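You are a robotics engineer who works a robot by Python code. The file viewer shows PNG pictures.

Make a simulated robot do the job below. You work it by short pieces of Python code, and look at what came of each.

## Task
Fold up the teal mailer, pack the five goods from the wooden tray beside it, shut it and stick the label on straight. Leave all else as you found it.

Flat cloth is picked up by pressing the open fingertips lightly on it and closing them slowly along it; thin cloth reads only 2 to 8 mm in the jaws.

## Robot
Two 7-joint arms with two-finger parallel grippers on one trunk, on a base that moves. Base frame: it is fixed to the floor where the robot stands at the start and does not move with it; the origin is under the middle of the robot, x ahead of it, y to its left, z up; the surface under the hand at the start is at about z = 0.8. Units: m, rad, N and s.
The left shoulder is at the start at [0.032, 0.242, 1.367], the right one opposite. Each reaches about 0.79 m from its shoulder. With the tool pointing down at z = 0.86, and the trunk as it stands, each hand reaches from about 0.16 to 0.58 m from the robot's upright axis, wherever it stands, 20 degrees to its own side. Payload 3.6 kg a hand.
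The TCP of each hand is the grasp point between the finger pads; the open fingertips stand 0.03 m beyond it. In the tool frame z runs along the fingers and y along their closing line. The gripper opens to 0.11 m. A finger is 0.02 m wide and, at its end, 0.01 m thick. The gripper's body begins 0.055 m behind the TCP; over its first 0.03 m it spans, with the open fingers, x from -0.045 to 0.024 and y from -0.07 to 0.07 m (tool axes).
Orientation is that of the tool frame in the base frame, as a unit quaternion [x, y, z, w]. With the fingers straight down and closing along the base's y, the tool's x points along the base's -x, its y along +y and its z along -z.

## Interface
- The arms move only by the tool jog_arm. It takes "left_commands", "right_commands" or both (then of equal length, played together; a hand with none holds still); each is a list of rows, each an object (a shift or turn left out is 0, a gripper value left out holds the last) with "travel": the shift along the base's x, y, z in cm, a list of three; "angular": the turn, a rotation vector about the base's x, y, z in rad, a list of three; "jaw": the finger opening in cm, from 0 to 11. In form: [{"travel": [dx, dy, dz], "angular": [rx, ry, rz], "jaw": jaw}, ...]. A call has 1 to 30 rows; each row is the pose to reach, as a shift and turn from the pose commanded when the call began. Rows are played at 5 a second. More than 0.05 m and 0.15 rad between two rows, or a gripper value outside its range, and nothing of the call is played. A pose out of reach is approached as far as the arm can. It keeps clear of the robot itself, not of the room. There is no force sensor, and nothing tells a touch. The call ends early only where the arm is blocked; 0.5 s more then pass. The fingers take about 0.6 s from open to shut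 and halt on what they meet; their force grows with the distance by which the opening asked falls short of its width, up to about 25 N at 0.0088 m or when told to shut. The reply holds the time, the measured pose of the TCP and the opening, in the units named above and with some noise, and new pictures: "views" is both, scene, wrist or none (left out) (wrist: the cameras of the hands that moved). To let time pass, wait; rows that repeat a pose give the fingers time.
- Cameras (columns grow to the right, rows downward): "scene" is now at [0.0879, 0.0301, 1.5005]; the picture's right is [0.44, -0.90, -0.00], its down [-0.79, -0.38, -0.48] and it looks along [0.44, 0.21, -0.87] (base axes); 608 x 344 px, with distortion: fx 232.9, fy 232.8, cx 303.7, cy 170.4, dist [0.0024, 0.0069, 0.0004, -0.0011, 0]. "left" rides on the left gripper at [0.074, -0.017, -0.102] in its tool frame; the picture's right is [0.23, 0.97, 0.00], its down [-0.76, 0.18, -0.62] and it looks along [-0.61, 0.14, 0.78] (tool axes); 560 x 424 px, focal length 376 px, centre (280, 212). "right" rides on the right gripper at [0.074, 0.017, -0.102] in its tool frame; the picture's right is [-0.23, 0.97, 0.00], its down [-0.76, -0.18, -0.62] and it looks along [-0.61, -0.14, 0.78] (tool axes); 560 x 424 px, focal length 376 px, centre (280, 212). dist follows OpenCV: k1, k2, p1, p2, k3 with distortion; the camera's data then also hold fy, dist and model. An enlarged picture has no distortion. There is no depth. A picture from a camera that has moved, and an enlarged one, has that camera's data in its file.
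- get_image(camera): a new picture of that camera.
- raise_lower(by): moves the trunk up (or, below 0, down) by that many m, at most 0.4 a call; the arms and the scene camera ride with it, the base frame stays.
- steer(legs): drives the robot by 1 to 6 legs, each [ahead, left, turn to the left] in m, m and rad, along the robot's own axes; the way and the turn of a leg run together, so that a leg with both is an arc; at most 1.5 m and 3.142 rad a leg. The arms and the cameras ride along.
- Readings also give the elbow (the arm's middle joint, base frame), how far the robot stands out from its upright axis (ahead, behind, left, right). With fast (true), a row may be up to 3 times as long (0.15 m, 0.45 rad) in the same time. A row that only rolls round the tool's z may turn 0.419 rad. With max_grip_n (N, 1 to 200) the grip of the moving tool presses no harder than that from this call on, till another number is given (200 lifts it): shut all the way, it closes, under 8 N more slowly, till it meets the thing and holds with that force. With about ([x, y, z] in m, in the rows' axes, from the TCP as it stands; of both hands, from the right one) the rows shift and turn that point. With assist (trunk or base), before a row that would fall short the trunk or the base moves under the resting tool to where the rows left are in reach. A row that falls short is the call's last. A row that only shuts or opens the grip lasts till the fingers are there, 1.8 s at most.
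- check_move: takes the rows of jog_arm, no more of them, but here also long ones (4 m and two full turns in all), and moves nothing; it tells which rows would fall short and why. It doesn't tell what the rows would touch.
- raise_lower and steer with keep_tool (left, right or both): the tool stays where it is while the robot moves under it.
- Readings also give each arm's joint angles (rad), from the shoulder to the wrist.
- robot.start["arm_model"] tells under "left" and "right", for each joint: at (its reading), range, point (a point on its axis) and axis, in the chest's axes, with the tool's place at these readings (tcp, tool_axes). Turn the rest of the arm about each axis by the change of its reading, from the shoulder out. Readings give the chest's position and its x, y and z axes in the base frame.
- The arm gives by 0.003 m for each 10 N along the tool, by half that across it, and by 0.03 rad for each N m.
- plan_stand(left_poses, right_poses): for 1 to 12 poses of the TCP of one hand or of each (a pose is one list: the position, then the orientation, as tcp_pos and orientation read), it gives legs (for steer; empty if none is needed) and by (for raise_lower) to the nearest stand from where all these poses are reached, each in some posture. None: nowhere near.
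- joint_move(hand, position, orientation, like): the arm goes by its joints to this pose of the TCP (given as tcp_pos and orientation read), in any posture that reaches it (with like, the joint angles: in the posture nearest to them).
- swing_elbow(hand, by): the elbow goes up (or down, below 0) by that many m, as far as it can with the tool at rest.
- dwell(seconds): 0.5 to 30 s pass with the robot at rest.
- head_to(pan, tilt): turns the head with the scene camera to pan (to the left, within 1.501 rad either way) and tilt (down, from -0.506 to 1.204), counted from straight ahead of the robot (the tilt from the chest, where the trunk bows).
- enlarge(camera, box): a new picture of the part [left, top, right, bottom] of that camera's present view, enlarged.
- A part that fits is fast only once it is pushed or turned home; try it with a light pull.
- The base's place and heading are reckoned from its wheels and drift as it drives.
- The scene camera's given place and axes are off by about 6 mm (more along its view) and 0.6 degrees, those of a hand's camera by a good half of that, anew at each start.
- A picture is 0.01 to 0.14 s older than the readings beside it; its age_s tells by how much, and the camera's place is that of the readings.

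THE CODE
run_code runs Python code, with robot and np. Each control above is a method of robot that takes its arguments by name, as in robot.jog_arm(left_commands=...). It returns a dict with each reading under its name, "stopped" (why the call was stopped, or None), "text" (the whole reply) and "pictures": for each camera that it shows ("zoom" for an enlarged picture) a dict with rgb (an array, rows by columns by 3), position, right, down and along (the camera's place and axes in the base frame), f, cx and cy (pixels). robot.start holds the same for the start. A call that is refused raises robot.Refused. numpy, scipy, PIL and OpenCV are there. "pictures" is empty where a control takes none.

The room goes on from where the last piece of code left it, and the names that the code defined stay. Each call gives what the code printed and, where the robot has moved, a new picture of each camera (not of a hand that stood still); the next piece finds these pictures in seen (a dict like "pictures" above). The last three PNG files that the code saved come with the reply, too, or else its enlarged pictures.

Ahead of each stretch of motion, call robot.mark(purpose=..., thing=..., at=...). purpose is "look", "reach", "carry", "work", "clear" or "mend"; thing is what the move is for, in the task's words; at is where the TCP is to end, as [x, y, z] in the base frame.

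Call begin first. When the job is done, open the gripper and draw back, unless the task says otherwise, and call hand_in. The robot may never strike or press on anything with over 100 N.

Request:
begin()

```text
The code runs in /workdir/runs/start0.
time: 0.0
left_tcp_pos: [0.4025, 0.4226, 1.0002]
left_orientation: [0.0, 1.0, -0.001, 0.0]
left_gripper_width: 0.1104
left_joint angles: [0.387, 0.127, 0.461, 1.667, 1.164, -2.777, 0.719]
left_elbow: [0.1603, 0.2939, 1.0864]
right_tcp_pos: [0.3489, 0.0004, 1.0411]
right_orientation: [0.0, 1.0, 0.0, 0.0]
right_gripper_width: 0.1101
right_joint angles: [1.421, 0.215, -1.812, 1.796, -2.292, 1.602, -1.986]
right_elbow: [0.3374, -0.2798, 1.3031]
trunk travel left (down, up): [-0.481, 0.282]
robot x, y, heading: [-0.0007, 0.0018, -0.003]
stands out: [0.46, 0.28, 0.492, 0.337]
chest position: [0.0131, 0.0001, 1.3678]
chest axes: [[0.9994, 0.0, -0.0346], [0.0, 1.0, -0.0001], [0.0346, 0.0001, 0.9994]]
head pan, tilt: [0.454, 1.065]
at 0 s; pictures: scene, right, left
```

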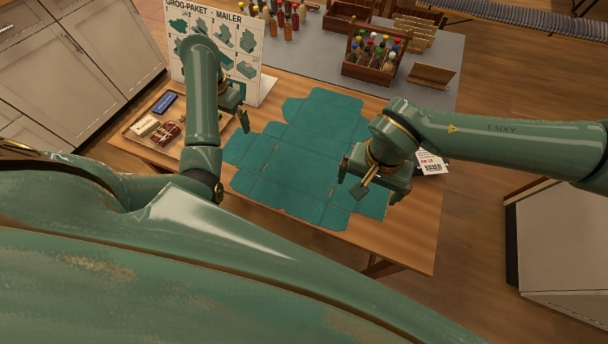

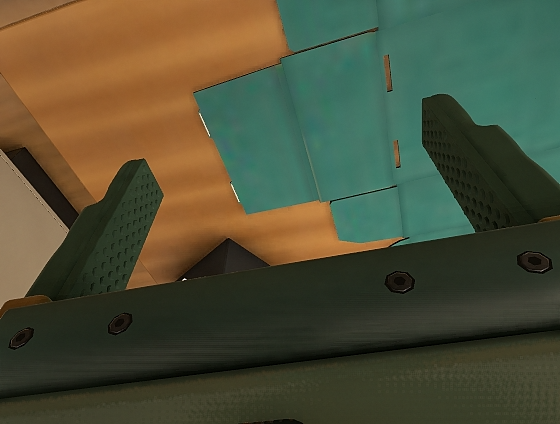

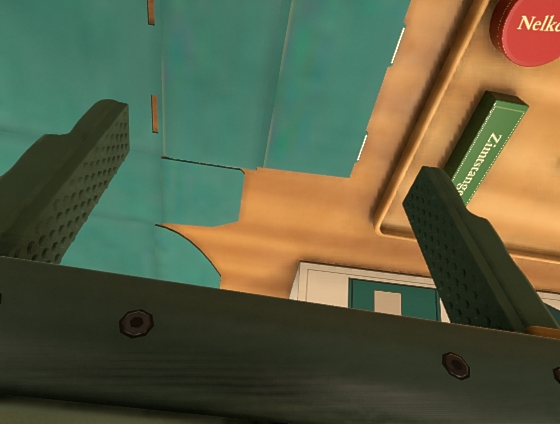

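```python
print(robot.start.keys())
print({k:v for k,v in robot.start.items() if k not in('pictures','text')})
for c,p in robot.start['pictures'].items():
    print(c,{k:v for k,v in p.items() if k!='rgb'})
r=robot.enlarge(camera='scene',box=[150,0,290,110])
r=robot.enlarge(camera='scene',box=[200,70,460,240])
r=robot.enlarge(camera='scene',box=[100,70,220,170])
```

```text
dict_keys(['stopped', 'text', 'time', 'left_tcp_pos', 'left_orientation', 'left_gripper_width', 'left_joint angles', 'left_elbow', 'right_tcp_pos', 'right_orientation', 'right_gripper_width', 'right_joint angles', 'right_elbow', 'trunk travel left (down, up)', 'robot x, y, heading', 'stands out', 'chest position', 'chest axes', 'head pan, tilt', 'pictures', 'arm_model'])
{'stopped': None, 'time': 0.0, 'left_tcp_pos': [0.4025, 0.4226, 1.0002], 'left_orientation': [0.0, 1.0, -0.001, 0.0], 'left_gripper_width': 0.1104, 'left_joint angles': [0.387, 0.127, 0.461, 1.667, 1.164, -2.777, 0.719], 'left_elbow': [0.1603, 0.2939, 1.0864], 'right_tcp_pos': [0.3489, 0.0004, 1.0411], 'right_orientation': [0.0, 1.0, 0.0, 0.0], 'right_gripper_width': 0.1101, 'right_joint angles': [1.421, 0.215, -1.812, 1.796, -2.292, 1.602, -1.986], 'right_elbow': [0.3374, -0.2798, 1.3031], 'trunk travel left (down, up)': [-0.481, 0.282], 'robot x, y, heading': [-0.0007, 0.0018, -0.003], 'stands out': [0.46, 0.28, 0.492, 0.337], 'chest position': [0.0131, 0.0001, 1.3678], 'chest axes': [[0.9994, 0.0, -0.0346], [0.0, 1.0, -0.0001], [0.0346, 0.0001, 0.9994]], 'head pan, tilt': [0.454, 1.065], 'arm_model': {'left': {'at': [0.38694, 0.12689, 0.46094, 1.66696, 1.16396, -2.7763, 0.71838], 'range': [[-1.15192, 2.96706], [-0.40143, 2.56563], [-2.56563, 2.56563], [0.03491, 2.51327], [-2.86234, 2.86234], [-2.86234, 2.86234], [-3.00197, 3.00197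]], 'point': [[0.0194, 0.1735, 0.0003], [0.0194, 0.2415, 0.0003], [0.0545, 0.2534, -0.0857], [0.1599, 0.2939, -0.2749], [0.2438, 0.3382, -0.2565], [0.3943, 0.4218, -0.1631], [0.3962, 0.4218, -0.2181]], 'axis': [[0.0, -1.0, -0.0001], [0.9259, 0.0, 0.3777], [-0.3746, -0.1267, 0.9185], [0.4547, -0.8884, 0.0629], [-0.7683, -0.427, -0.4769], [-0.5868, -0.652, 0.4802], [-0.0343, -0.0001, 0.9994]], 'slides': [False, False, False, False, False, False, False], 'tcp': [0.4008, 0.4218, -0.353], 'tool_axes': [[-0.9994, 0.0001, -0.0343], [0.0001, 1.0, 0.0001], [0.0343, 0.0001, -0.9994]]}, 'right': {'at': [1.4214, 0.21415, -1.81235, 1.79542, -2.29092, 1.60256, -1.98688], 'range': [[-1.15192, 2.96706], [-0.40143, 2.56563], [-2.56563, 2.56563], [0.03491, 2.51327], [-2.86234, 2.86234], [-2.86234, 2.86234], [-3.00197, 3.00197]], 'point': [[0.0194, -0.1738, 0.0002], [0.0194, -0.2419, 0.0002], [0.1099, -0.2618, -0.0134], [0.3258, -0.2805, -0.0528], [0.3497, -0.1908, -0.0797], [0.3397, -0.0004, -0.1244], [0.3417, -0.0004, -0.1793]], 'axis': [[0.0, -1.0, -0.0001], [-0.1484, 0.0001, -0.9889], [0.9663, -0.2126, -0.145], [0.1944, 0.2337, 0.9527], [-0.051, 0.9723, -0.2281], [-0.7741, 0.3501, -0.5274], [0.0348, 0.0001, -0.9994]], 'slides': [False, False, False, False, False, False, False], 'tcp': [0.3464, -0.0004, -0.3143], 'tool_axes': [[-0.9994, 0.0001, -0.0348], [0.0001, 1.0, 0.0001], [0.0348, 0.0001, -0.9994]]}}}
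scene {'position': array([0.0879, 0.0301, 1.5005]), 'right': array([ 4.378e-01, -8.991e-01, -1.000e-04]), 'down': array([-0.7866, -0.383 , -0.4843]), 'along': array([ 0.4354,  0.2121, -0.8749]), 'f': 232.9, 'cx': 303.7, 'cy': 170.4, 'fy': 232.8, 'dist': array([ 0.0024,  0.0069,  0.0004, -0.0011,  0.    ]), 'model': 'radial', 'age_s': 0.086}
right {'position': array([0.2744, 0.0157, 1.1428]), 'right': array([2.271e-01, 9.739e-01, 3.000e-04]), 'down': array([ 0.7622, -0.1778,  0.6225]), 'along': array([ 0.6063, -0.1411, -0.7826]), 'f': 375.9, 'cx': 280.0, 'cy': 212.0, 'age_s': 0.084}
left {'position': array([0.3281, 0.4048, 1.1023]), 'right': array([-0.2269,  0.9739,  0.0011]), 'down': array([0.7625, 0.177 , 0.6223]), 'along': array([ 0.6058,  0.142 , -0.7828]), 'f': 375.9, 'cx': 280.0, 'cy': 212.0, 'age_s': 0.098}
at 0 s; pictures: 002_zoom.png, 003_zoom.png, 004_zoom.png
```

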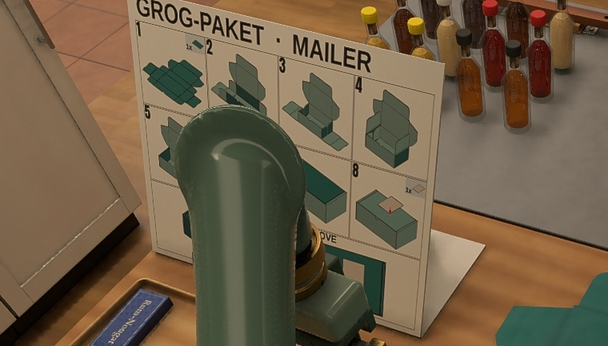

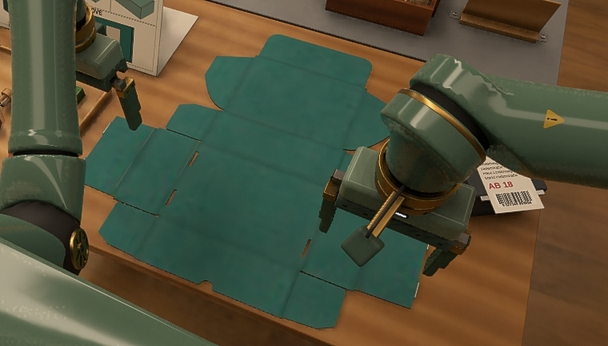

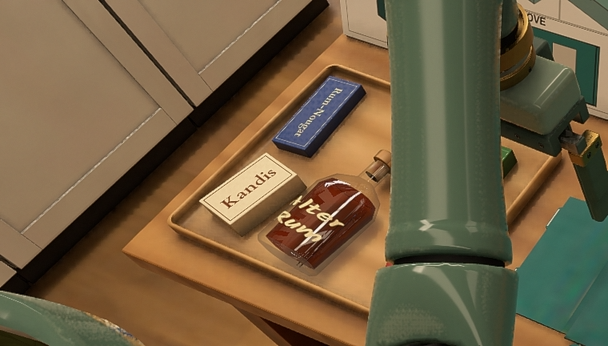

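```python
import cv2
from PIL import Image, ImageDraw
from scipy.spatial.transform import Rotation as Rot
def proj(p,P):
    P=np.atleast_2d(np.array(P,float))-p['position']
    x=P@p['right'];y=P@p['down'];z=P@p['along']
    x=x/z;y=y/z
    if 'dist' in p and p.get('dist') is not None:
        k1,k2,p1,p2,k3=p['dist'];r2=x*x+y*y
        s=1+k1*r2+k2*r2**2+k3*r2**3
        x,y=x*s+2*p1*x*y+p2*(r2+2*x*x),y*s+p1*(r2+2*y*y)+2*p2*x*y
    uv=np.stack([p['cx']+p['f']*x,p['cy']+p.get('fy',p['f'])*y],1)
    uv[z<=0]=-1e4
    return uv
def ray(p,u,v):
    x=(u-p['cx'])/p['f'];y=(v-p['cy'])/p.get('fy',p['f'])
    if 'dist' in p and p.get('dist') is not None:
        k1,k2,p1,p2,k3=p['dist'];x0,y0=x,y
        for i in range(8):
            r2=x*x+y*y;s=1+k1*r2+k2*r2**2+k3*r2**3
            x,y=(x0-2*p1*x*y-p2*(r2+2*x*x))/s,(y0-p1*(r2+2*y*y)-2*p2*x*y)/s
    d=x*np.array(p['right'])+y*np.array(p['down'])+np.array(p['along'])
    return d/np.linalg.norm(d)
def hit(p,u,v,z):
    d=ray(p,u,v);o=np.array(p['position']);return o+d*(z-o[2])/d[2]
def tri(*obs):
    A=np.zeros((3,3));b=np.zeros(3)
    for p,u,v in obs:
        d=ray(p,u,v);M=np.eye(3)-np.outer(d,d);A+=M;b+=M@np.array(p['position'])
    X=np.linalg.solve(A,b)
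    return X,[np.round(proj(p,X)[0]-[u,v],1) for p,u,v in obs]
def ortho(p,x0,x1,y0,y1,z,s=1500,grid=0.05,name=None,gain=1.0):
    W=int((y1-y0)*s);H=int((x1-x0)*s)
    yy=y1-np.arange(W)/s;xx=x1-np.arange(H)/s
    Y,X=np.meshgrid(yy,xx)
    uv=proj(p,np.stack([X.ravel(),Y.ravel(),np.full(X.size,z)],1)).astype(np.float32)
    im=cv2.remap(p['rgb'],uv[:,0].reshape(H,W),uv[:,1].reshape(H,W),cv2.INTER_CUBIC)
    im=np.clip(im.astype(float)*gain,0,255).astype(np.uint8)
    I=Image.fromarray(im);D=ImageDraw.Draw(I,'RGBA')
    if grid:
        for x in np.arange(np.ceil(x0/grid)*grid,x1,grid):
            r=(x1-x)*s;D.line([(0,r),(W,r)],fill=(255,255,255,60));D.text((2,r-11),'%.2f'%x,fill=(255,255,0))
        for y in np.arange(np.ceil(y0/grid)*grid,y1,grid):
            c=(y1-y)*s;D.line([(c,0),(c,H)],fill=(255,255,255,60));D.text((c+2,2),'%.2f'%y,fill=(255,255,0))
    if name:I.save(name)
    return I
S0=robot.start['pictures']
r=robot.enlarge(camera='scene',box=[210,80,360,165]);za=r['pictures']['zoom']
r=robot.enlarge(camera='scene',box=[200,70,460,240]);zb=r['pictures']['zoom']
print({k:v for k,v in zb.items() if k!='rgb'},zb['rgb'].shape)
ortho(zb,0.15,0.75,-0.2,0.5,0.8,name='o1.png',gain=1.5)
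ortho(S0['left'],0.25,0.75,0.15,0.7,0.8,name='o2.png')
ortho(S0['right'],0.2,0.75,-0.3,0.25,0.8,name='o3.png')
```

```text
{'position': array([0.0879, 0.0301, 1.5005]), 'right': array([ 4.378e-01, -8.991e-01, -1.000e-04]), 'down': array([-0.7866, -0.383 , -0.4843]), 'along': array([ 0.4354,  0.2121, -0.8749]), 'f': 473.4, 'cx': 250.3, 'cy': 204.1, 'age_s': 0.086} (346, 608, 3)
at 0 s; pictures: o1.png, o2.png, o3.png
```

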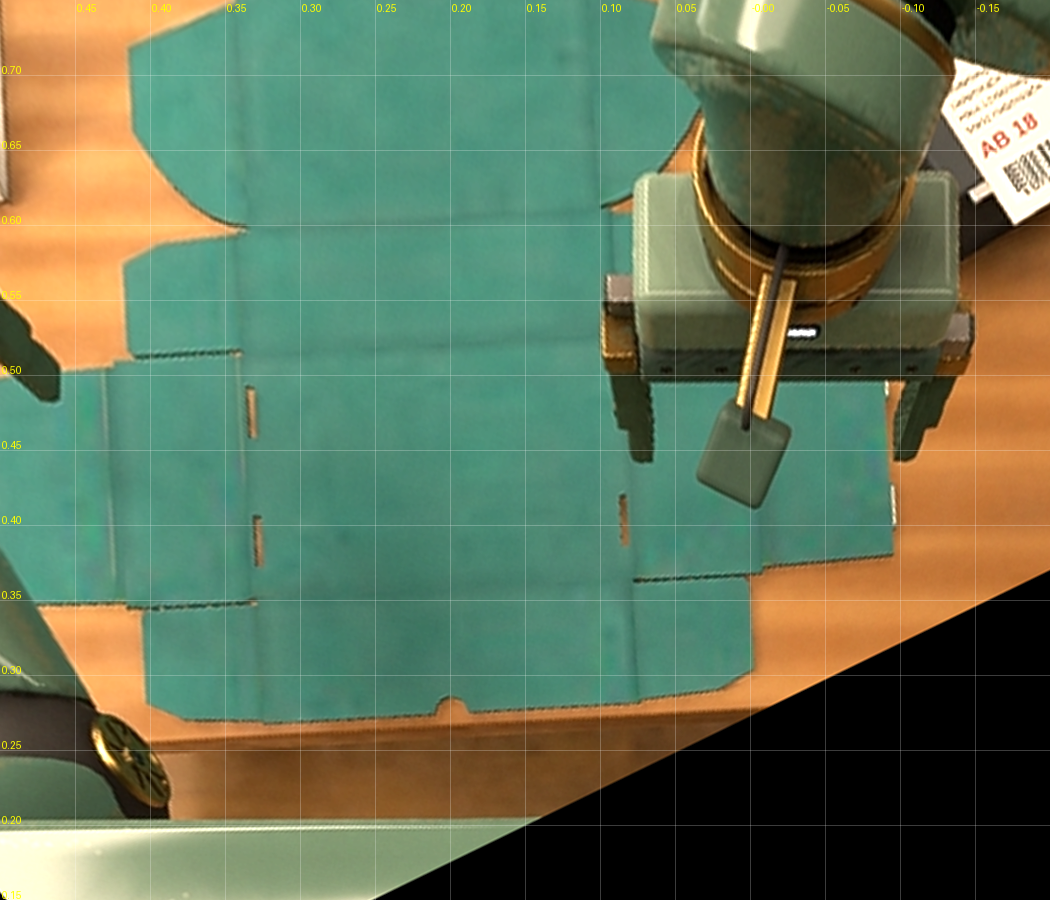

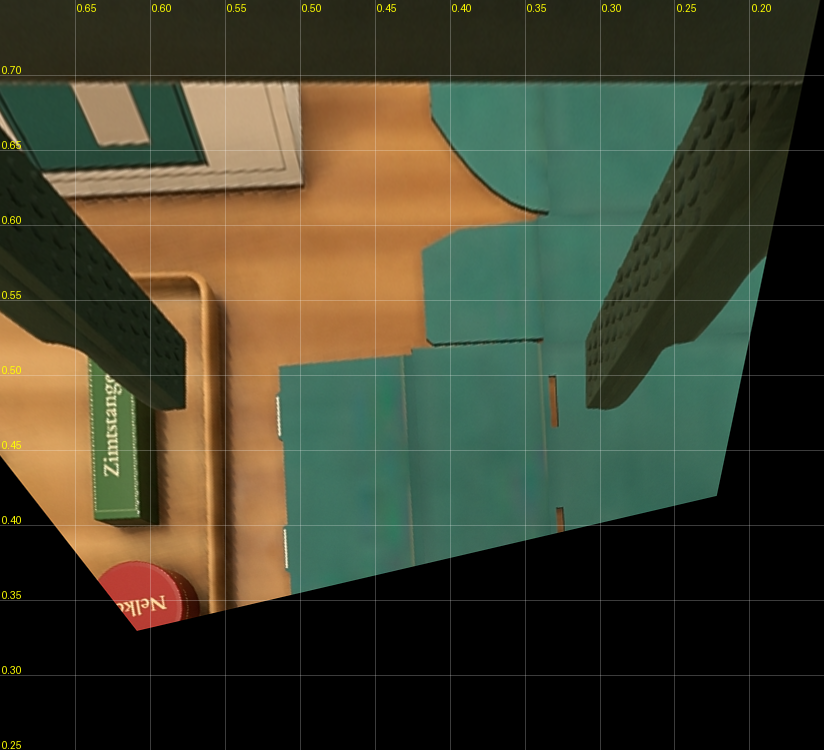

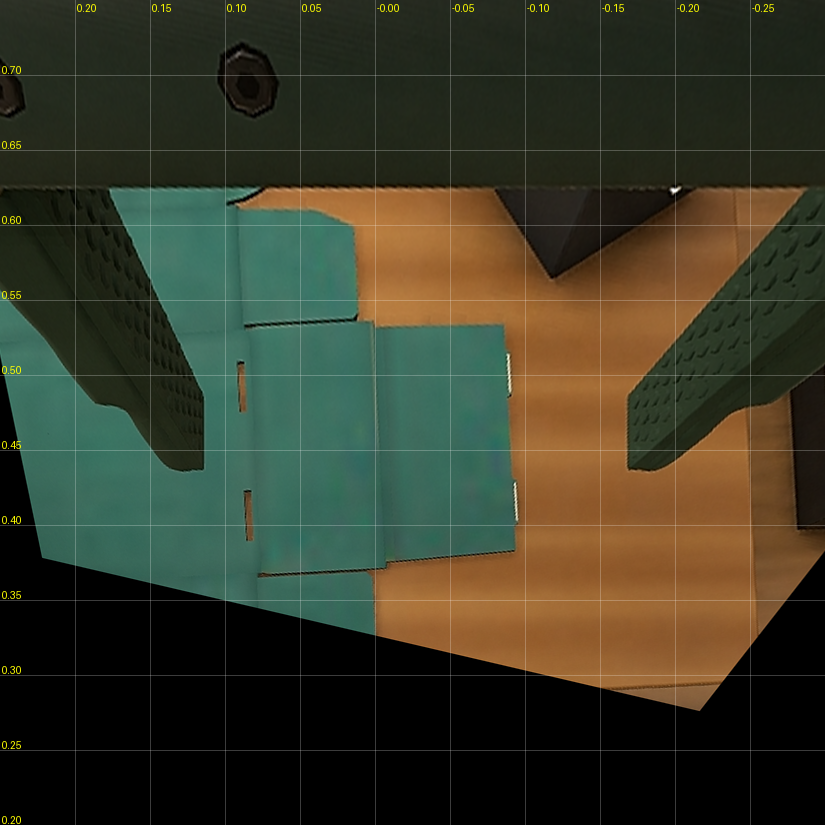

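```python
def zoom(cam,box,name=None,up=1.6,gain=1.0):
    r=robot.enlarge(camera=cam,box=[int(b) for b in box]);p=r['pictures']['zoom']
    if name:
        im=np.clip(p['rgb'].astype(float)*gain,0,255).astype(np.uint8)
        I=Image.fromarray(im);I=I.resize((int(I.width*up),int(I.height*up)),Image.LANCZOS);I.save(name)
    return p
z1=zoom('scene',[165,0,270,60],'a.png',gain=1.4)
z2=zoom('scene',[165,45,270,110],'b.png',gain=1.4)
z3=zoom('scene',[380,125,480,185],'c.png',gain=1.4)
```

```text
at 0 s; pictures: a.png, b.png, c.png
```

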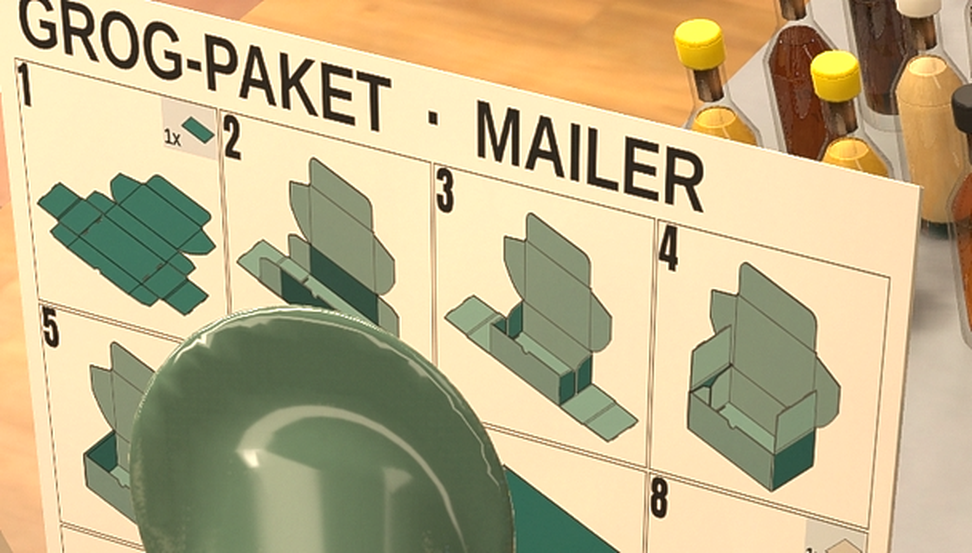

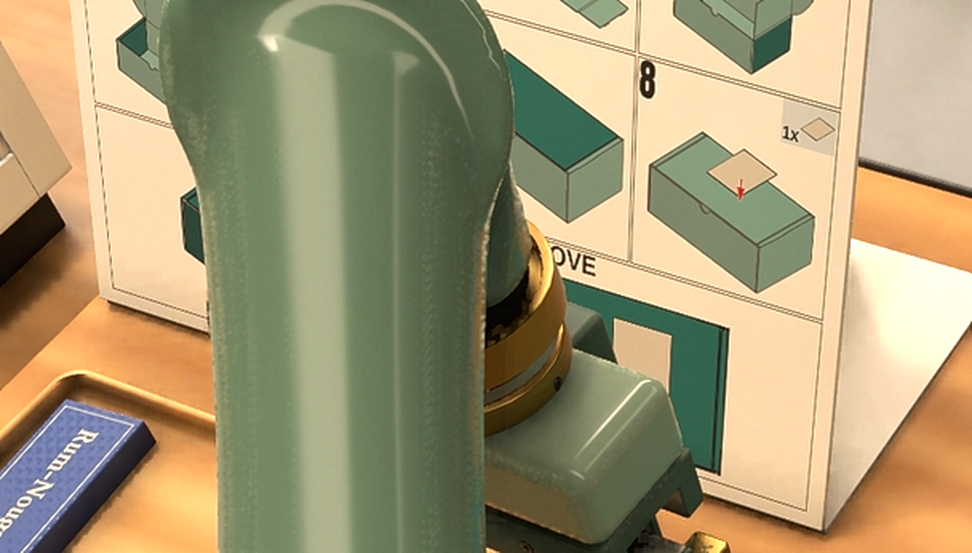

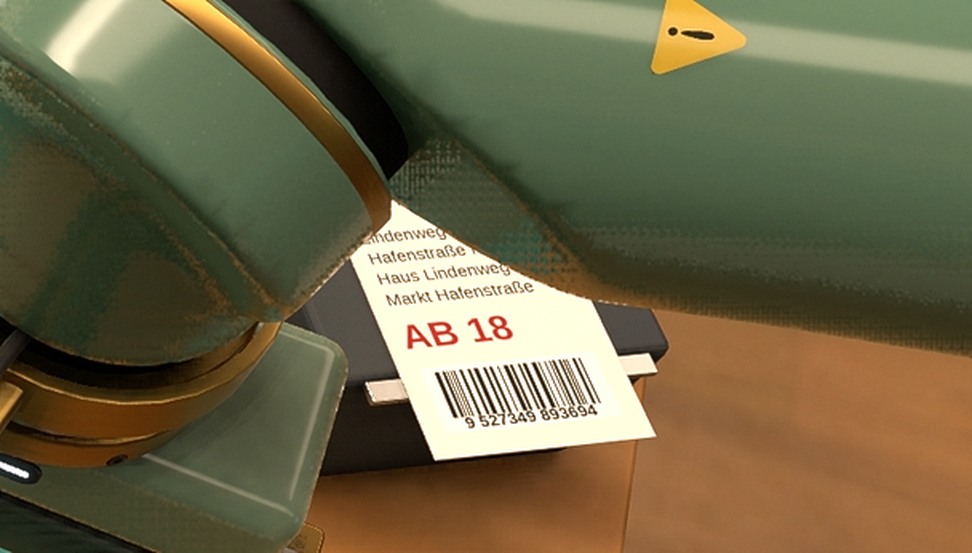

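```python
zr=zoom('right',[180,20,420,260],'a.png',up=1.8)
zl=zoom('left',[130,0,430,290],'b.png',up=1.8)
zs=zoom('scene',[215,150,365,235],'c.png',up=1.8,gain=1.5)
print(zr['rgb'].shape,zl['rgb'].shape)
```

```text
(424, 560, 3) (424, 560, 3)
at 0 s; pictures: a.png, b.png, c.png
```

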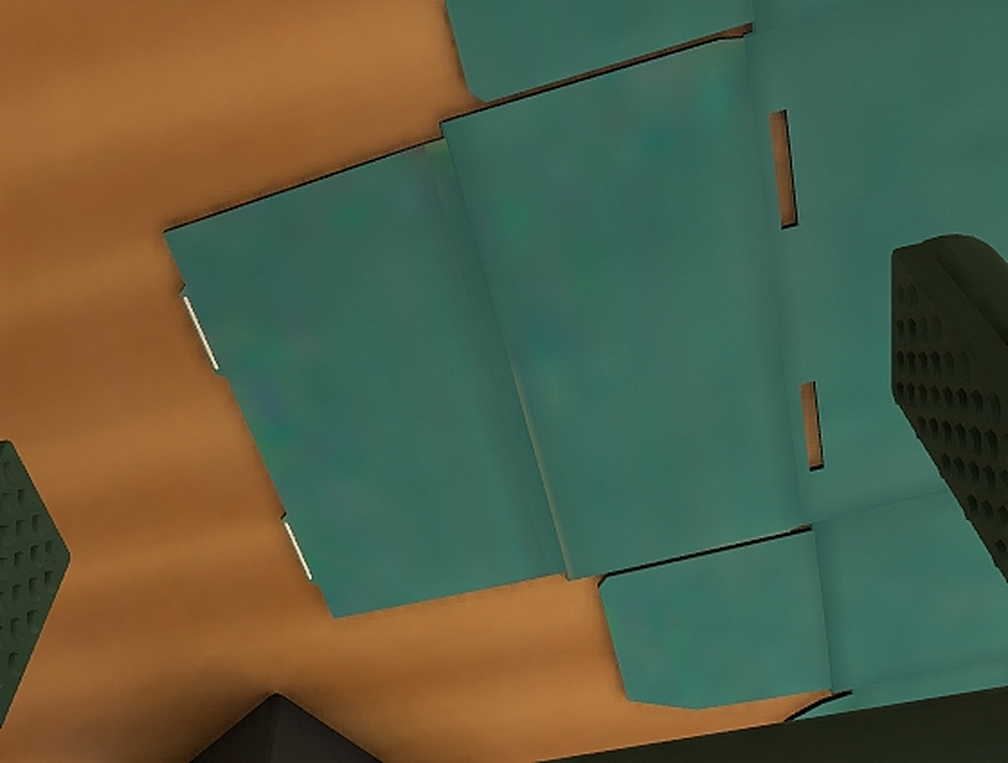

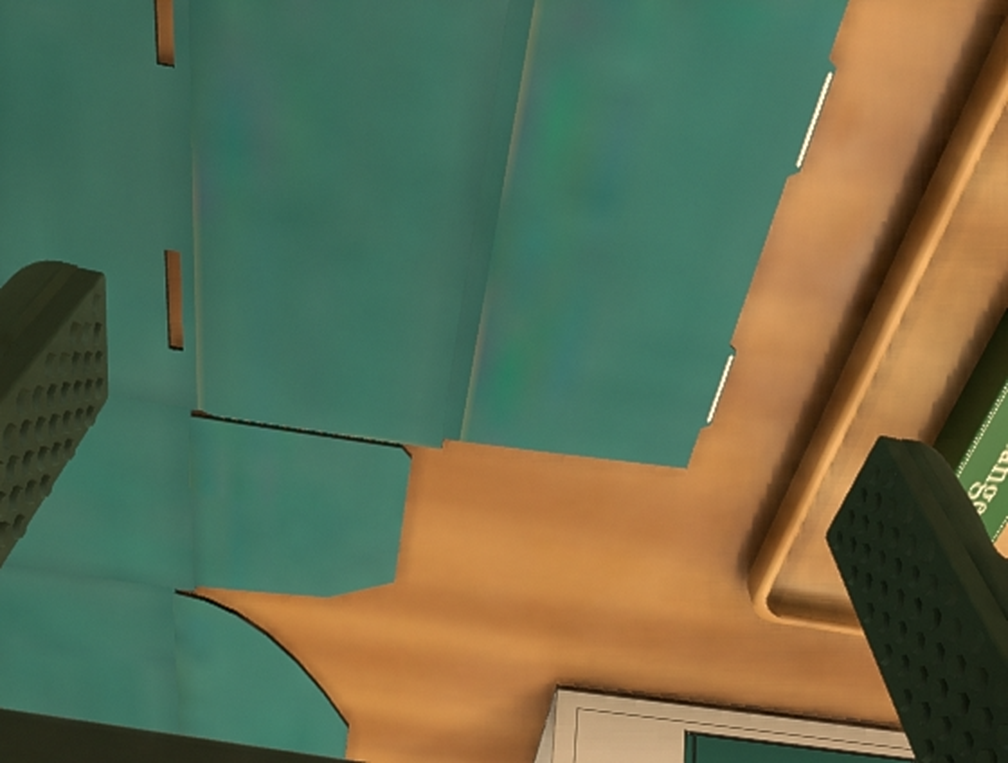

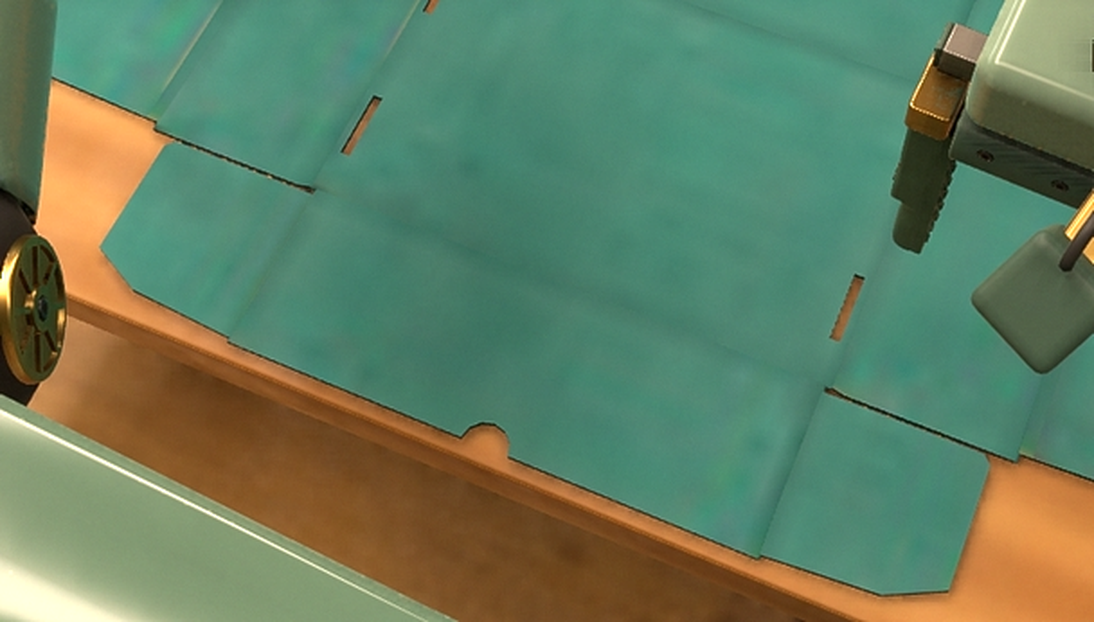

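```python
def mosaic(cam,x0,x1,y0,y1,z,s=1500,tile=100,base=None,grid=0.05,name=None,gain=1.0):
    base=base or robot.get_image(camera=cam)['pictures'][cam]
    Hh,Ww=base['rgb'].shape[:2]
    W=int((y1-y0)*s);H=int((x1-x0)*s)
    Y,X=np.meshgrid(y1-np.arange(W)/s,x1-np.arange(H)/s)
    P=np.stack([X.ravel(),Y.ravel(),np.full(X.size,z)],1)
    uv=proj(base,P)
    ok=(uv[:,0]>=0)&(uv[:,0]<Ww)&(uv[:,1]>=0)&(uv[:,1]<Hh)
    u0,v0=uv[ok].min(0);u1,v1=uv[ok].max(0)
    out=np.zeros((H*W,3),np.uint8);done=~ok
    tw=tile;th=int(tile*Hh/Ww)
    for u in np.arange(u0,u1,tw-6):
        for v in np.arange(v0,v1,th-6):
            l=int(max(0,min(u-3,Ww-tw)));t=int(max(0,min(v-3,Hh-th)))
            m=(~done)&(uv[:,0]>=l)&(uv[:,0]<l+tw)&(uv[:,1]>=t)&(uv[:,1]<t+th)
            if not m.any():continue
            p=zoom(cam,[l,t,l+tw,t+th])
            q=proj(p,P[m]);h,w=p['rgb'].shape[:2]
            g=(q[:,0]>=0)&(q[:,0]<w-1)&(q[:,1]>=0)&(q[:,1]<h-1)
            idx=np.where(m)[0][g];q=q[g]
            from scipy.ndimage import map_coordinates
            for c in range(3):out[idx,c]=map_coordinates(p['rgb'][:,:,c],[q[:,1],q[:,0]],order=1)
            done[idx]=True
    im=np.clip(out.reshape(H,W,3).astype(float)*gain,0,255).astype(np.uint8)
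    I=Image.fromarray(im);D=ImageDraw.Draw(I,'RGBA')
    if grid:
        for x in np.arange(np.ceil(x0/grid)*grid,x1,grid):
            r=(x1-x)*s;D.line([(0,r),(W,r)],fill=(255,255,255,50));D.text((2,r-11),'%.2f'%x,fill=(255,255,0))
        for y in np.arange(np.ceil(y0/grid)*grid,y1,grid):
            c=(y1-y)*s;D.line([(c,0),(c,H)],fill=(255,255,255,50));D.text((c+2,2),'%.2f'%y,fill=(255,255,0))
    if name:I.save(name)
    return I
mosaic('scene',0.2,1.0,-0.3,0.95,0.8,s=1000,name='a.png',gain=1.5)
mosaic('scene',0.25,0.65,0.25,0.6,0.8,s=2500,name='b.png',gain=1.5)
ortho(zl,0.25,0.65,0.25,0.6,0.8,s=2500,name='c.png')
```

```text
at 0 s; pictures: a.png, b.png, c.png
```

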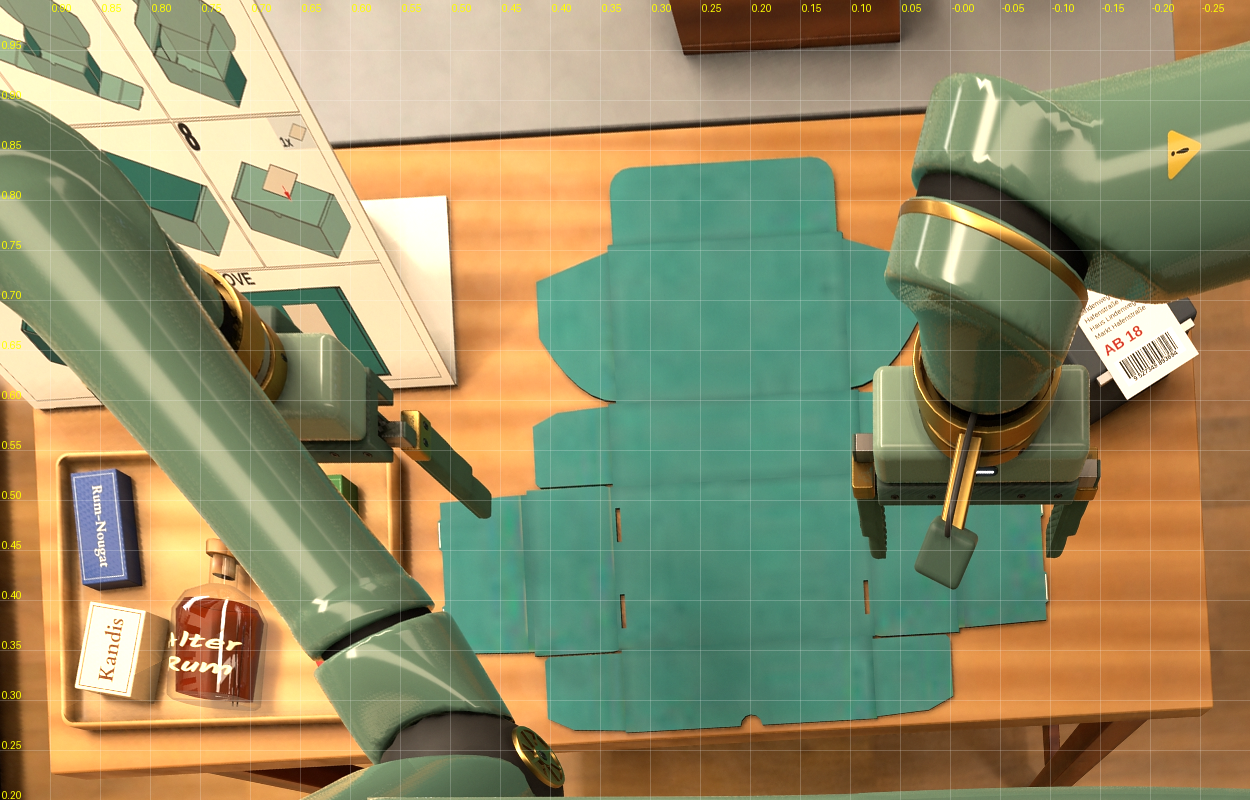

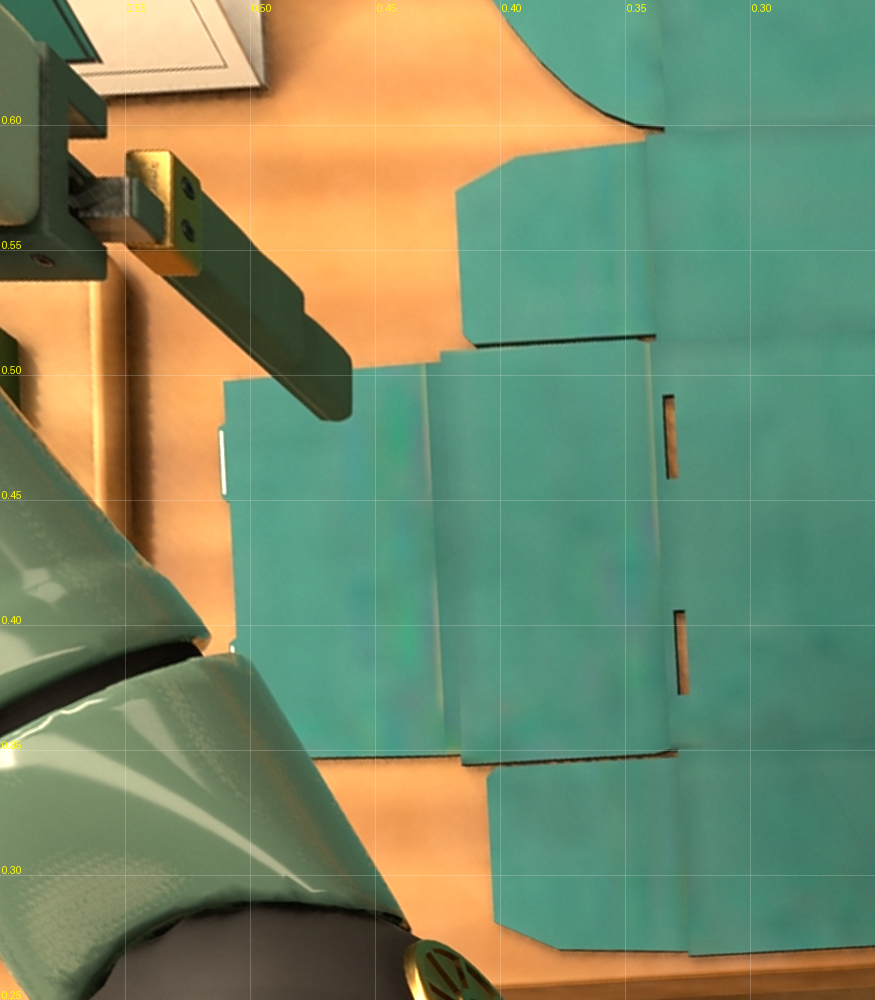

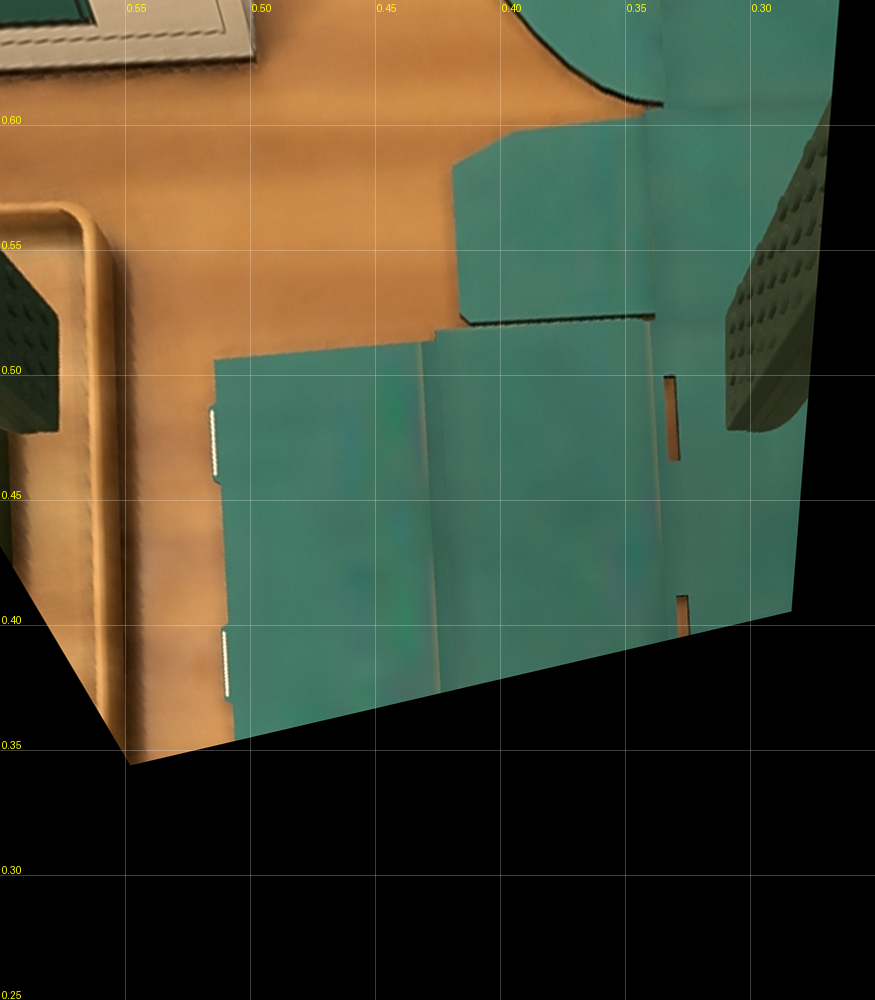

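```python
zoom('right',[390,70,530,200],'a.png',up=1.5,gain=2.5)
zoom('right',[60,140,200,260],'b.png',up=1.5,gain=2.5)
zoom('scene',[325,150,425,210],'c.png',up=1.6,gain=2)
def quatR(q):return Rot.from_quat(q).as_matrix()
st=robot.start
for h,pts in (('right',[(422,98),(422,145),(163,194),(145,159)]),):
    R=quatR(st[h+'_orientation']);t=np.array(st[h+'_tcp_pos'])
    p=S0[h]
    for u,v in pts:
        d=R.T@ray(p,u,v);o=R.T@(p['position']-t)
        y=0.055*np.sign(u-280)
        print(h,u,v,np.round(o+d*(y-o[1])/d[1],4))
```

```text
right 422 98 [0.0093 0.055  0.0357]
right 422 145 [-0.0109  0.055   0.0355]
right 163 194 [-0.006  -0.055   0.0294]
right 145 159 [ 0.0115 -0.055   0.0297]
at 0 s; pictures: a.png, b.png, c.png
```

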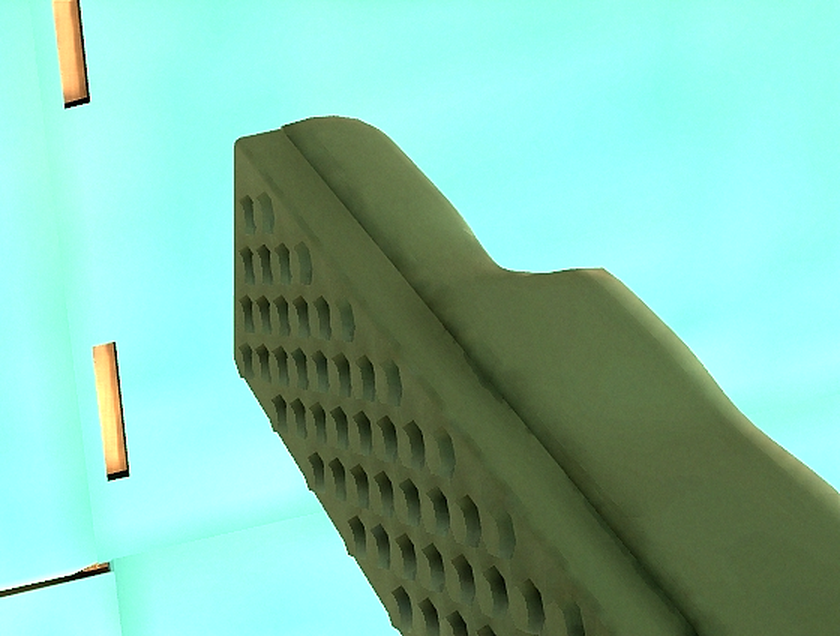

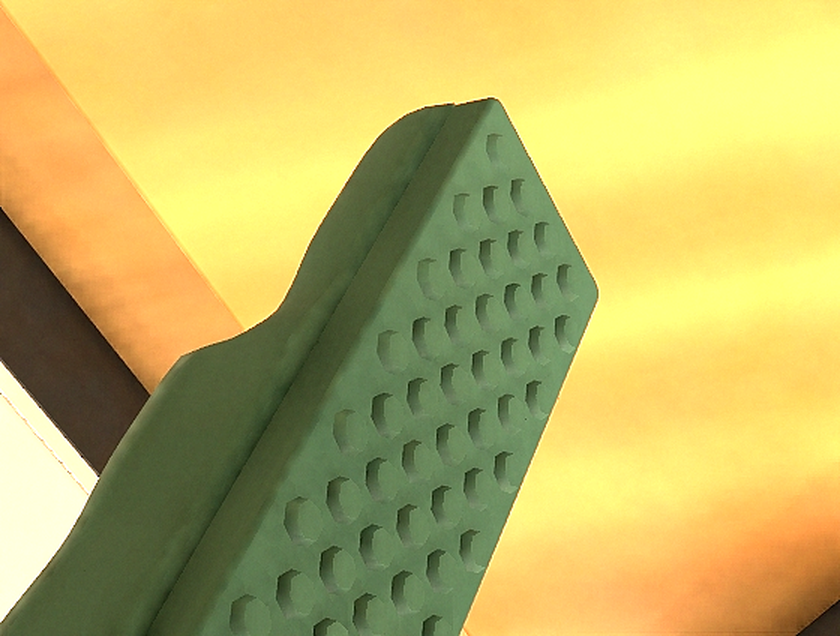

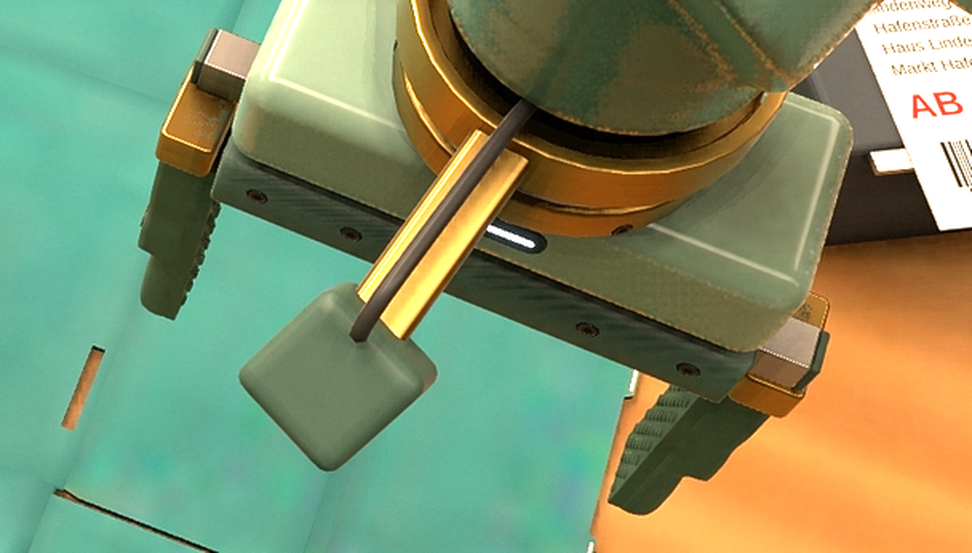

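```python
from scipy.optimize import least_squares
AM=robot.start['arm_model']
def fk(h,q,chest):
    m=AM[h];R=np.eye(3);t=np.zeros(3);pts=[]
    for i in range(7):
        p=np.array(m['point'][i]);a=np.array(m['axis'][i]);a=a/np.linalg.norm(a)
        pts.append(R@p+t)
        Ri=Rot.from_rotvec(a*(q[i]-m['at'][i])).as_matrix()
        t=R@(p-Ri@p)+t;R=R@Ri
    cp,cR=chest
    T=R@np.array(m['tcp'])+t;TR=R@np.array(m['tool_axes']).T
    return cp+cR@T,cR@TR,[cp+cR@p for p in pts]
def chest_of(s):return np.array(s['chest position']),np.array(s['chest axes']).T
for h in('left','right'):
    p,R,pts=fk(h,st[h+'_joint angles'],chest_of(st));print(p.round(4),R.round(3),np.round(pts,3))
def ik(h,p,R,chest,q0,w=0.01):
    lo,hi=np.array(AM[h]['range']).T
    def f(q):
        a,B,_=fk(h,q,chest);return np.r_[(a-p)*10,Rot.from_matrix(B@R.T).as_rotvec(),w*(q-q0)]
    s=least_squares(f,np.clip(q0,lo+.03,hi-.03),bounds=(lo+.02,hi-.02))
    e=f(s.x);return s.x,np.linalg.norm(e[:3])/10,np.linalg.norm(e[3:6])
R0=np.diag([-1.,1,-1])
def Rz(a):return Rot.from_rotvec([0,0,a]).as_matrix()
def Ry(a):return Rot.from_rotvec([0,a,0]).as_matrix()
def Rx(a):return Rot.from_rotvec([a,0,0]).as_matrix()
def pose(p,R):return [float(x) for x in p]+[float(x) for x in Rot.from_matrix(R).as_quat()]
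D=np.radians
for L,Rr in [([pose([0.32,0.28,0.83],Rz(D(-90))@R0),pose([0.72,0.34,0.83],Rz(D(-90))@R0),pose([0.47,0.82,0.83],R0)],[pose([0.46,0.14,0.83],R0)]),
             ([pose([0.32,0.28,0.83],Rz(D(-90))@R0),pose([0.58,0.40,0.83],R0),pose([0.47,0.82,0.83],R0)],[pose([0.46,0.14,0.83],R0),pose([0.58,0.02,0.83],R0)])]:
    print(robot.plan_stand(left_poses=L,right_poses=Rr))
```

```text
[0.4014 0.422  1.0012] [[-1.    -0.    -0.001]
 [-0.     1.     0.   ]
 [ 0.001  0.    -1.   ]] [[0.032 0.174 1.367]
 [0.032 0.242 1.367]
 [0.065 0.254 1.28 ]
 [0.163 0.294 1.088]
 [0.248 0.338 1.103]
 [0.402 0.422 1.191]
 [0.401 0.422 1.136]]
[ 3.4860e-01 -4.0000e-04  1.0417e+00] [[-1.     0.001  0.001]
 [ 0.001  1.     0.001]
 [-0.001  0.001 -1.   ]] [[ 3.200e-02 -1.740e-01  1.367e+00]
 [ 3.200e-02 -2.420e-01  1.367e+00]
 [ 1.220e-01 -2.620e-01  1.351e+00]
 [ 3.370e-01 -2.810e-01  1.304e+00]
 [ 3.600e-01 -1.910e-01  1.276e+00]
 [ 3.480e-01 -1.000e-03  1.232e+00]
 [ 3.480e-01 -1.000e-03  1.177e+00]]
{'stopped': None, 'text': 'legs: [[0.075, 0.375, 0.0], [0.0, 0.0, -0.524]]\nby: -0.2', 'legs': [[0.075, 0.375, 0.0], [0.0, 0.0, -0.524]], 'by': -0.2, 'pictures': {}}
{'stopped': None, 'text': 'legs: [[0.075, 0.225, 0.0]]\nby: -0.2', 'legs': [[0.075, 0.225, 0.0]], 'by': -0.2, 'pictures': {}}
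at 0 s; pictures: scene
```

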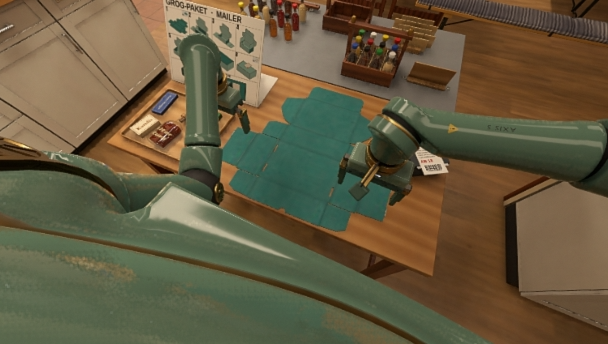

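```python
a=zoom('scene',[320,235,450,310],'a.png',gain=2.2)
b=zoom('scene',[100,130,220,200],'b.png',gain=2.2)
for uv in[(362,273),(375,279),(372,255),(400,266),(150,172),(170,178)]:
    print(uv,hit(S0['scene'],*uv,0).round(3),hit(S0['scene'],*uv,0.4).round(3),hit(S0['scene'],*uv,0.7).round(3))
```

```text
(362, 273) [ 0.362 -0.22   0.   ] [ 0.289 -0.154  0.4  ] [ 0.234 -0.104  0.7  ]
(375, 279) [ 0.365 -0.299  0.   ] [ 0.291 -0.211  0.4  ] [ 0.236 -0.146  0.7  ]
(372, 255) [ 0.485 -0.242  0.   ] [ 0.379 -0.17   0.4  ] [ 0.3   -0.115  0.7  ]
(400, 266) [ 0.499 -0.413  0.   ] [ 0.389 -0.295  0.4  ] [ 0.307 -0.206  0.7  ]
(150, 172) [ 0.331  1.398 -0.   ] [0.267 1.033 0.4  ] [0.218 0.76  0.7  ]
(170, 178) [0.357 1.233 0.   ] [0.285 0.912 0.4  ] [0.231 0.672 0.7  ]
at 0 s; pictures: a.png, b.png
```

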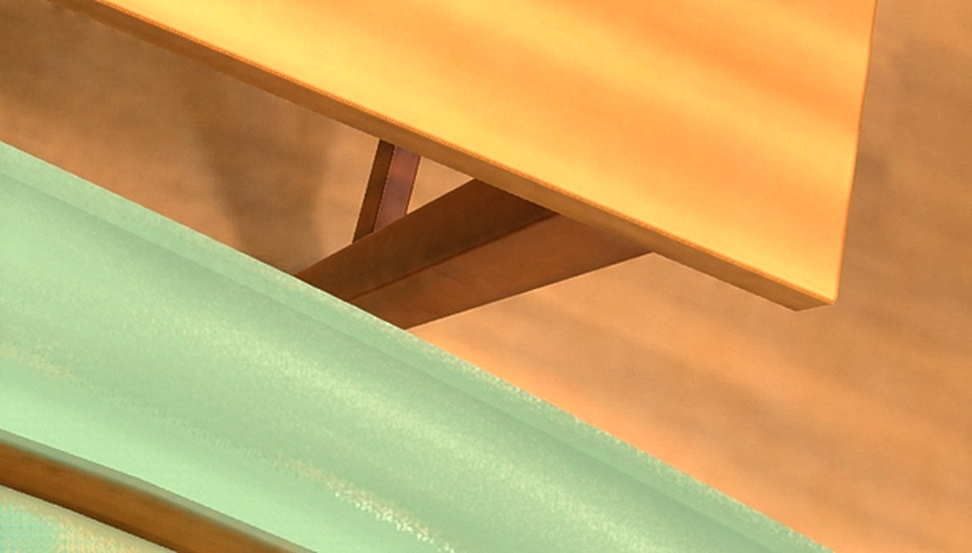

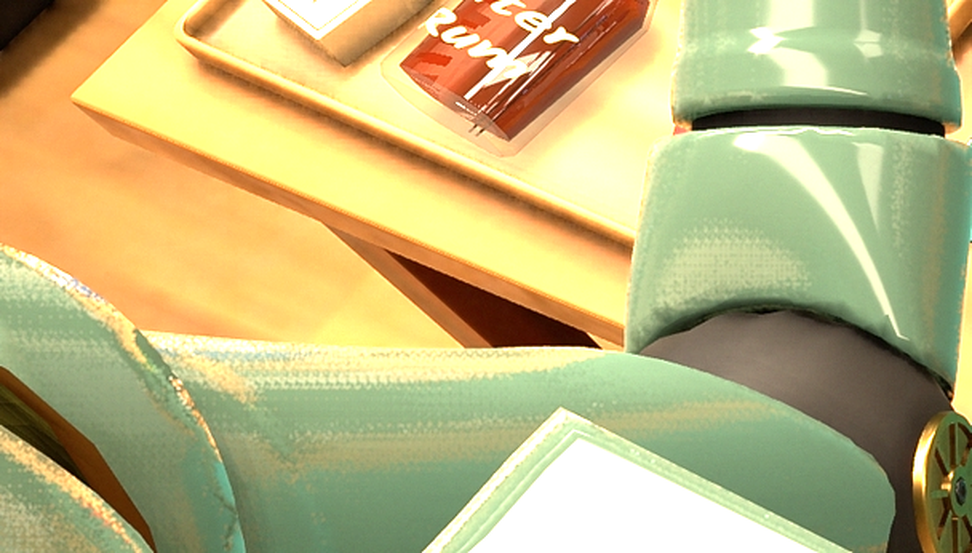

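```python
def show(r):
    for k in('stopped','time','left_tcp_pos','left_orientation','left_gripper_width','left_joint angles','left_elbow','right_tcp_pos','right_orientation','right_gripper_width','right_joint angles','right_elbow','robot x, y, heading','stands out','chest position','chest axes'):
        if k in r:print(k,r[k])
robot.mark(purpose='reach',thing='teal mailer',at=[0.40,0.42,1.0])
r=robot.steer(legs=[[0.03,0.2,0]],keep_tool='both');print(r['text'])
r=robot.raise_lower(by=-0.1,keep_tool='both');print(r['text'])
r=robot.head_to(pan=0.0,tilt=1.0);show(r);last=r
```

```text
time: 2.5
left_tcp_pos: [0.404, 0.42, 1.0004]
left_orientation: [0.002, 1.0, 0.0, -0.002]
left_gripper_width: 0.1104
left_joint angles: [0.349, -0.127, 0.44, 1.84, 1.023, -2.866, 0.777]
left_elbow: [0.1678, 0.2894, 1.0816]
right_tcp_pos: [0.3493, -0.0022, 1.0417]
right_orientation: [0.001, 1.0, 0.001, 0.0]
right_gripper_width: 0.1101
right_joint angles: [1.452, 0.468, -1.866, 2.018, -2.318, 1.557, -1.991]
right_elbow: [0.329, -0.2784, 1.3146]
trunk travel left (down, up): [-0.481, 0.282]
robot x, y, heading: [0.012, 0.077, -0.008]
stands out: [0.449, 0.294, 0.411, 0.423]
chest position: [0.0264, 0.0806, 1.3682]
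chest axes: [[0.9994, -0.0028, -0.0343], [0.0028, 1.0, 0.0002], [0.0343, -0.0003, 0.9994]]
head pan, tilt: [0.454, 1.065]
cut short: leg 1
time: 3.1
left_tcp_pos: [0.4044, 0.42, 1.0003]
left_orientation: [0.002, 1.0, -0.001, -0.001]
left_gripper_width: 0.1104
left_joint angles: [0.38, -0.176, 0.49, 1.852, 0.941, -2.855, 0.698]
left_elbow: [0.1776, 0.2769, 1.0791]
left hand out of reach, approached as far as the arm can: row 1
right_tcp_pos: [0.3494, -0.0021, 1.0416]
right_orientation: [0.0, 1.0, 0.001, 0.0]
right_gripper_width: 0.1101
right_joint angles: [1.463, 0.469, -1.861, 2.026, -2.311, 1.566, -1.991]
right_elbow: [0.3293, -0.2796, 1.3131]
trunk travel left (down, up): [-0.475, 0.288]
robot x, y, heading: [0.012, 0.0769, -0.008]
stands out: [0.448, 0.294, 0.411, 0.424]
chest position: [0.0267, 0.0806, 1.3637]
chest axes: [[0.9993, -0.0028, -0.0366], [0.0028, 1.0, 0.0002], [0.0366, -0.0003, 0.9993]]
head pan, tilt: [0.454, 1.065]
stopped None
time 4.4
left_tcp_pos [0.4041, 0.4202, 1.0003]
left_orientation [0.002, 1.0, 0.0, -0.002]
left_gripper_width 0.1104
left_joint angles [0.38, -0.175, 0.487, 1.85, 0.941, -2.855, 0.7]
left_elbow [0.1725, 0.281, 1.0804]
right_tcp_pos [0.3494, -0.0019, 1.0417]
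right_orientation [0.001, 1.0, 0.001, 0.0]
right_gripper_width 0.1101
right_joint angles [1.463, 0.469, -1.861, 2.026, -2.313, 1.566, -1.991]
right_elbow [0.3293, -0.2796, 1.3131]
robot x, y, heading [0.012, 0.0769, -0.008]
stands out [0.448, 0.294, 0.411, 0.424]
chest position [0.0263, 0.0809, 1.364]
chest axes [[0.9993, -0.0028, -0.0362], [0.0028, 1.0, 0.0], [0.0362, -0.0001, 0.9993]]
at 4 s; pictures: scene
```

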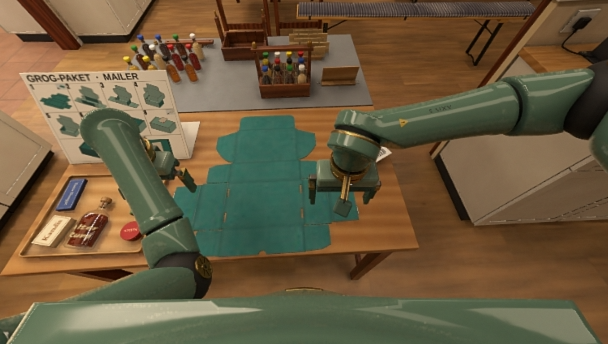

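```python
r=robot.swing_elbow(hand='left',by=0.2);print(r['text'])
if r['left_joint angles'][5]>-2.3:
    r=robot.steer(legs=[[0.018,0.123,0]],keep_tool='both');print(r['text'])
    r=robot.raise_lower(by=-0.1,keep_tool='both');print(r['text'])
last=r
```

```text
time: 4.9
left_tcp_pos: [0.4041, 0.4202, 1.0004]
left_orientation: [0.002, 1.0, 0.0, -0.002]
left_gripper_width: 0.1104
left_joint angles: [0.38, -0.175, 0.487, 1.85, 0.941, -2.855, 0.7]
left_elbow: [0.1725, 0.281, 1.0804]
left hand out of reach, approached as far as the arm can: row 1
right_tcp_pos: [0.3494, -0.0019, 1.0417]
right_orientation: [0.001, 1.0, 0.001, 0.0]
right_gripper_width: 0.1101
right_joint angles: [1.463, 0.469, -1.861, 2.026, -2.313, 1.566, -1.991]
right_elbow: [0.3293, -0.2796, 1.3131]
trunk travel left (down, up): [-0.475, 0.288]
robot x, y, heading: [0.012, 0.0769, -0.008]
stands out: [0.448, 0.294, 0.411, 0.424]
chest position: [0.0263, 0.0809, 1.364]
chest axes: [[0.9993, -0.0028, -0.0362], [0.0028, 1.0, 0.0], [0.0362, -0.0001, 0.9993]]
head pan, tilt: [0.0, 0.998]
at 5 s; pictures: scene
```

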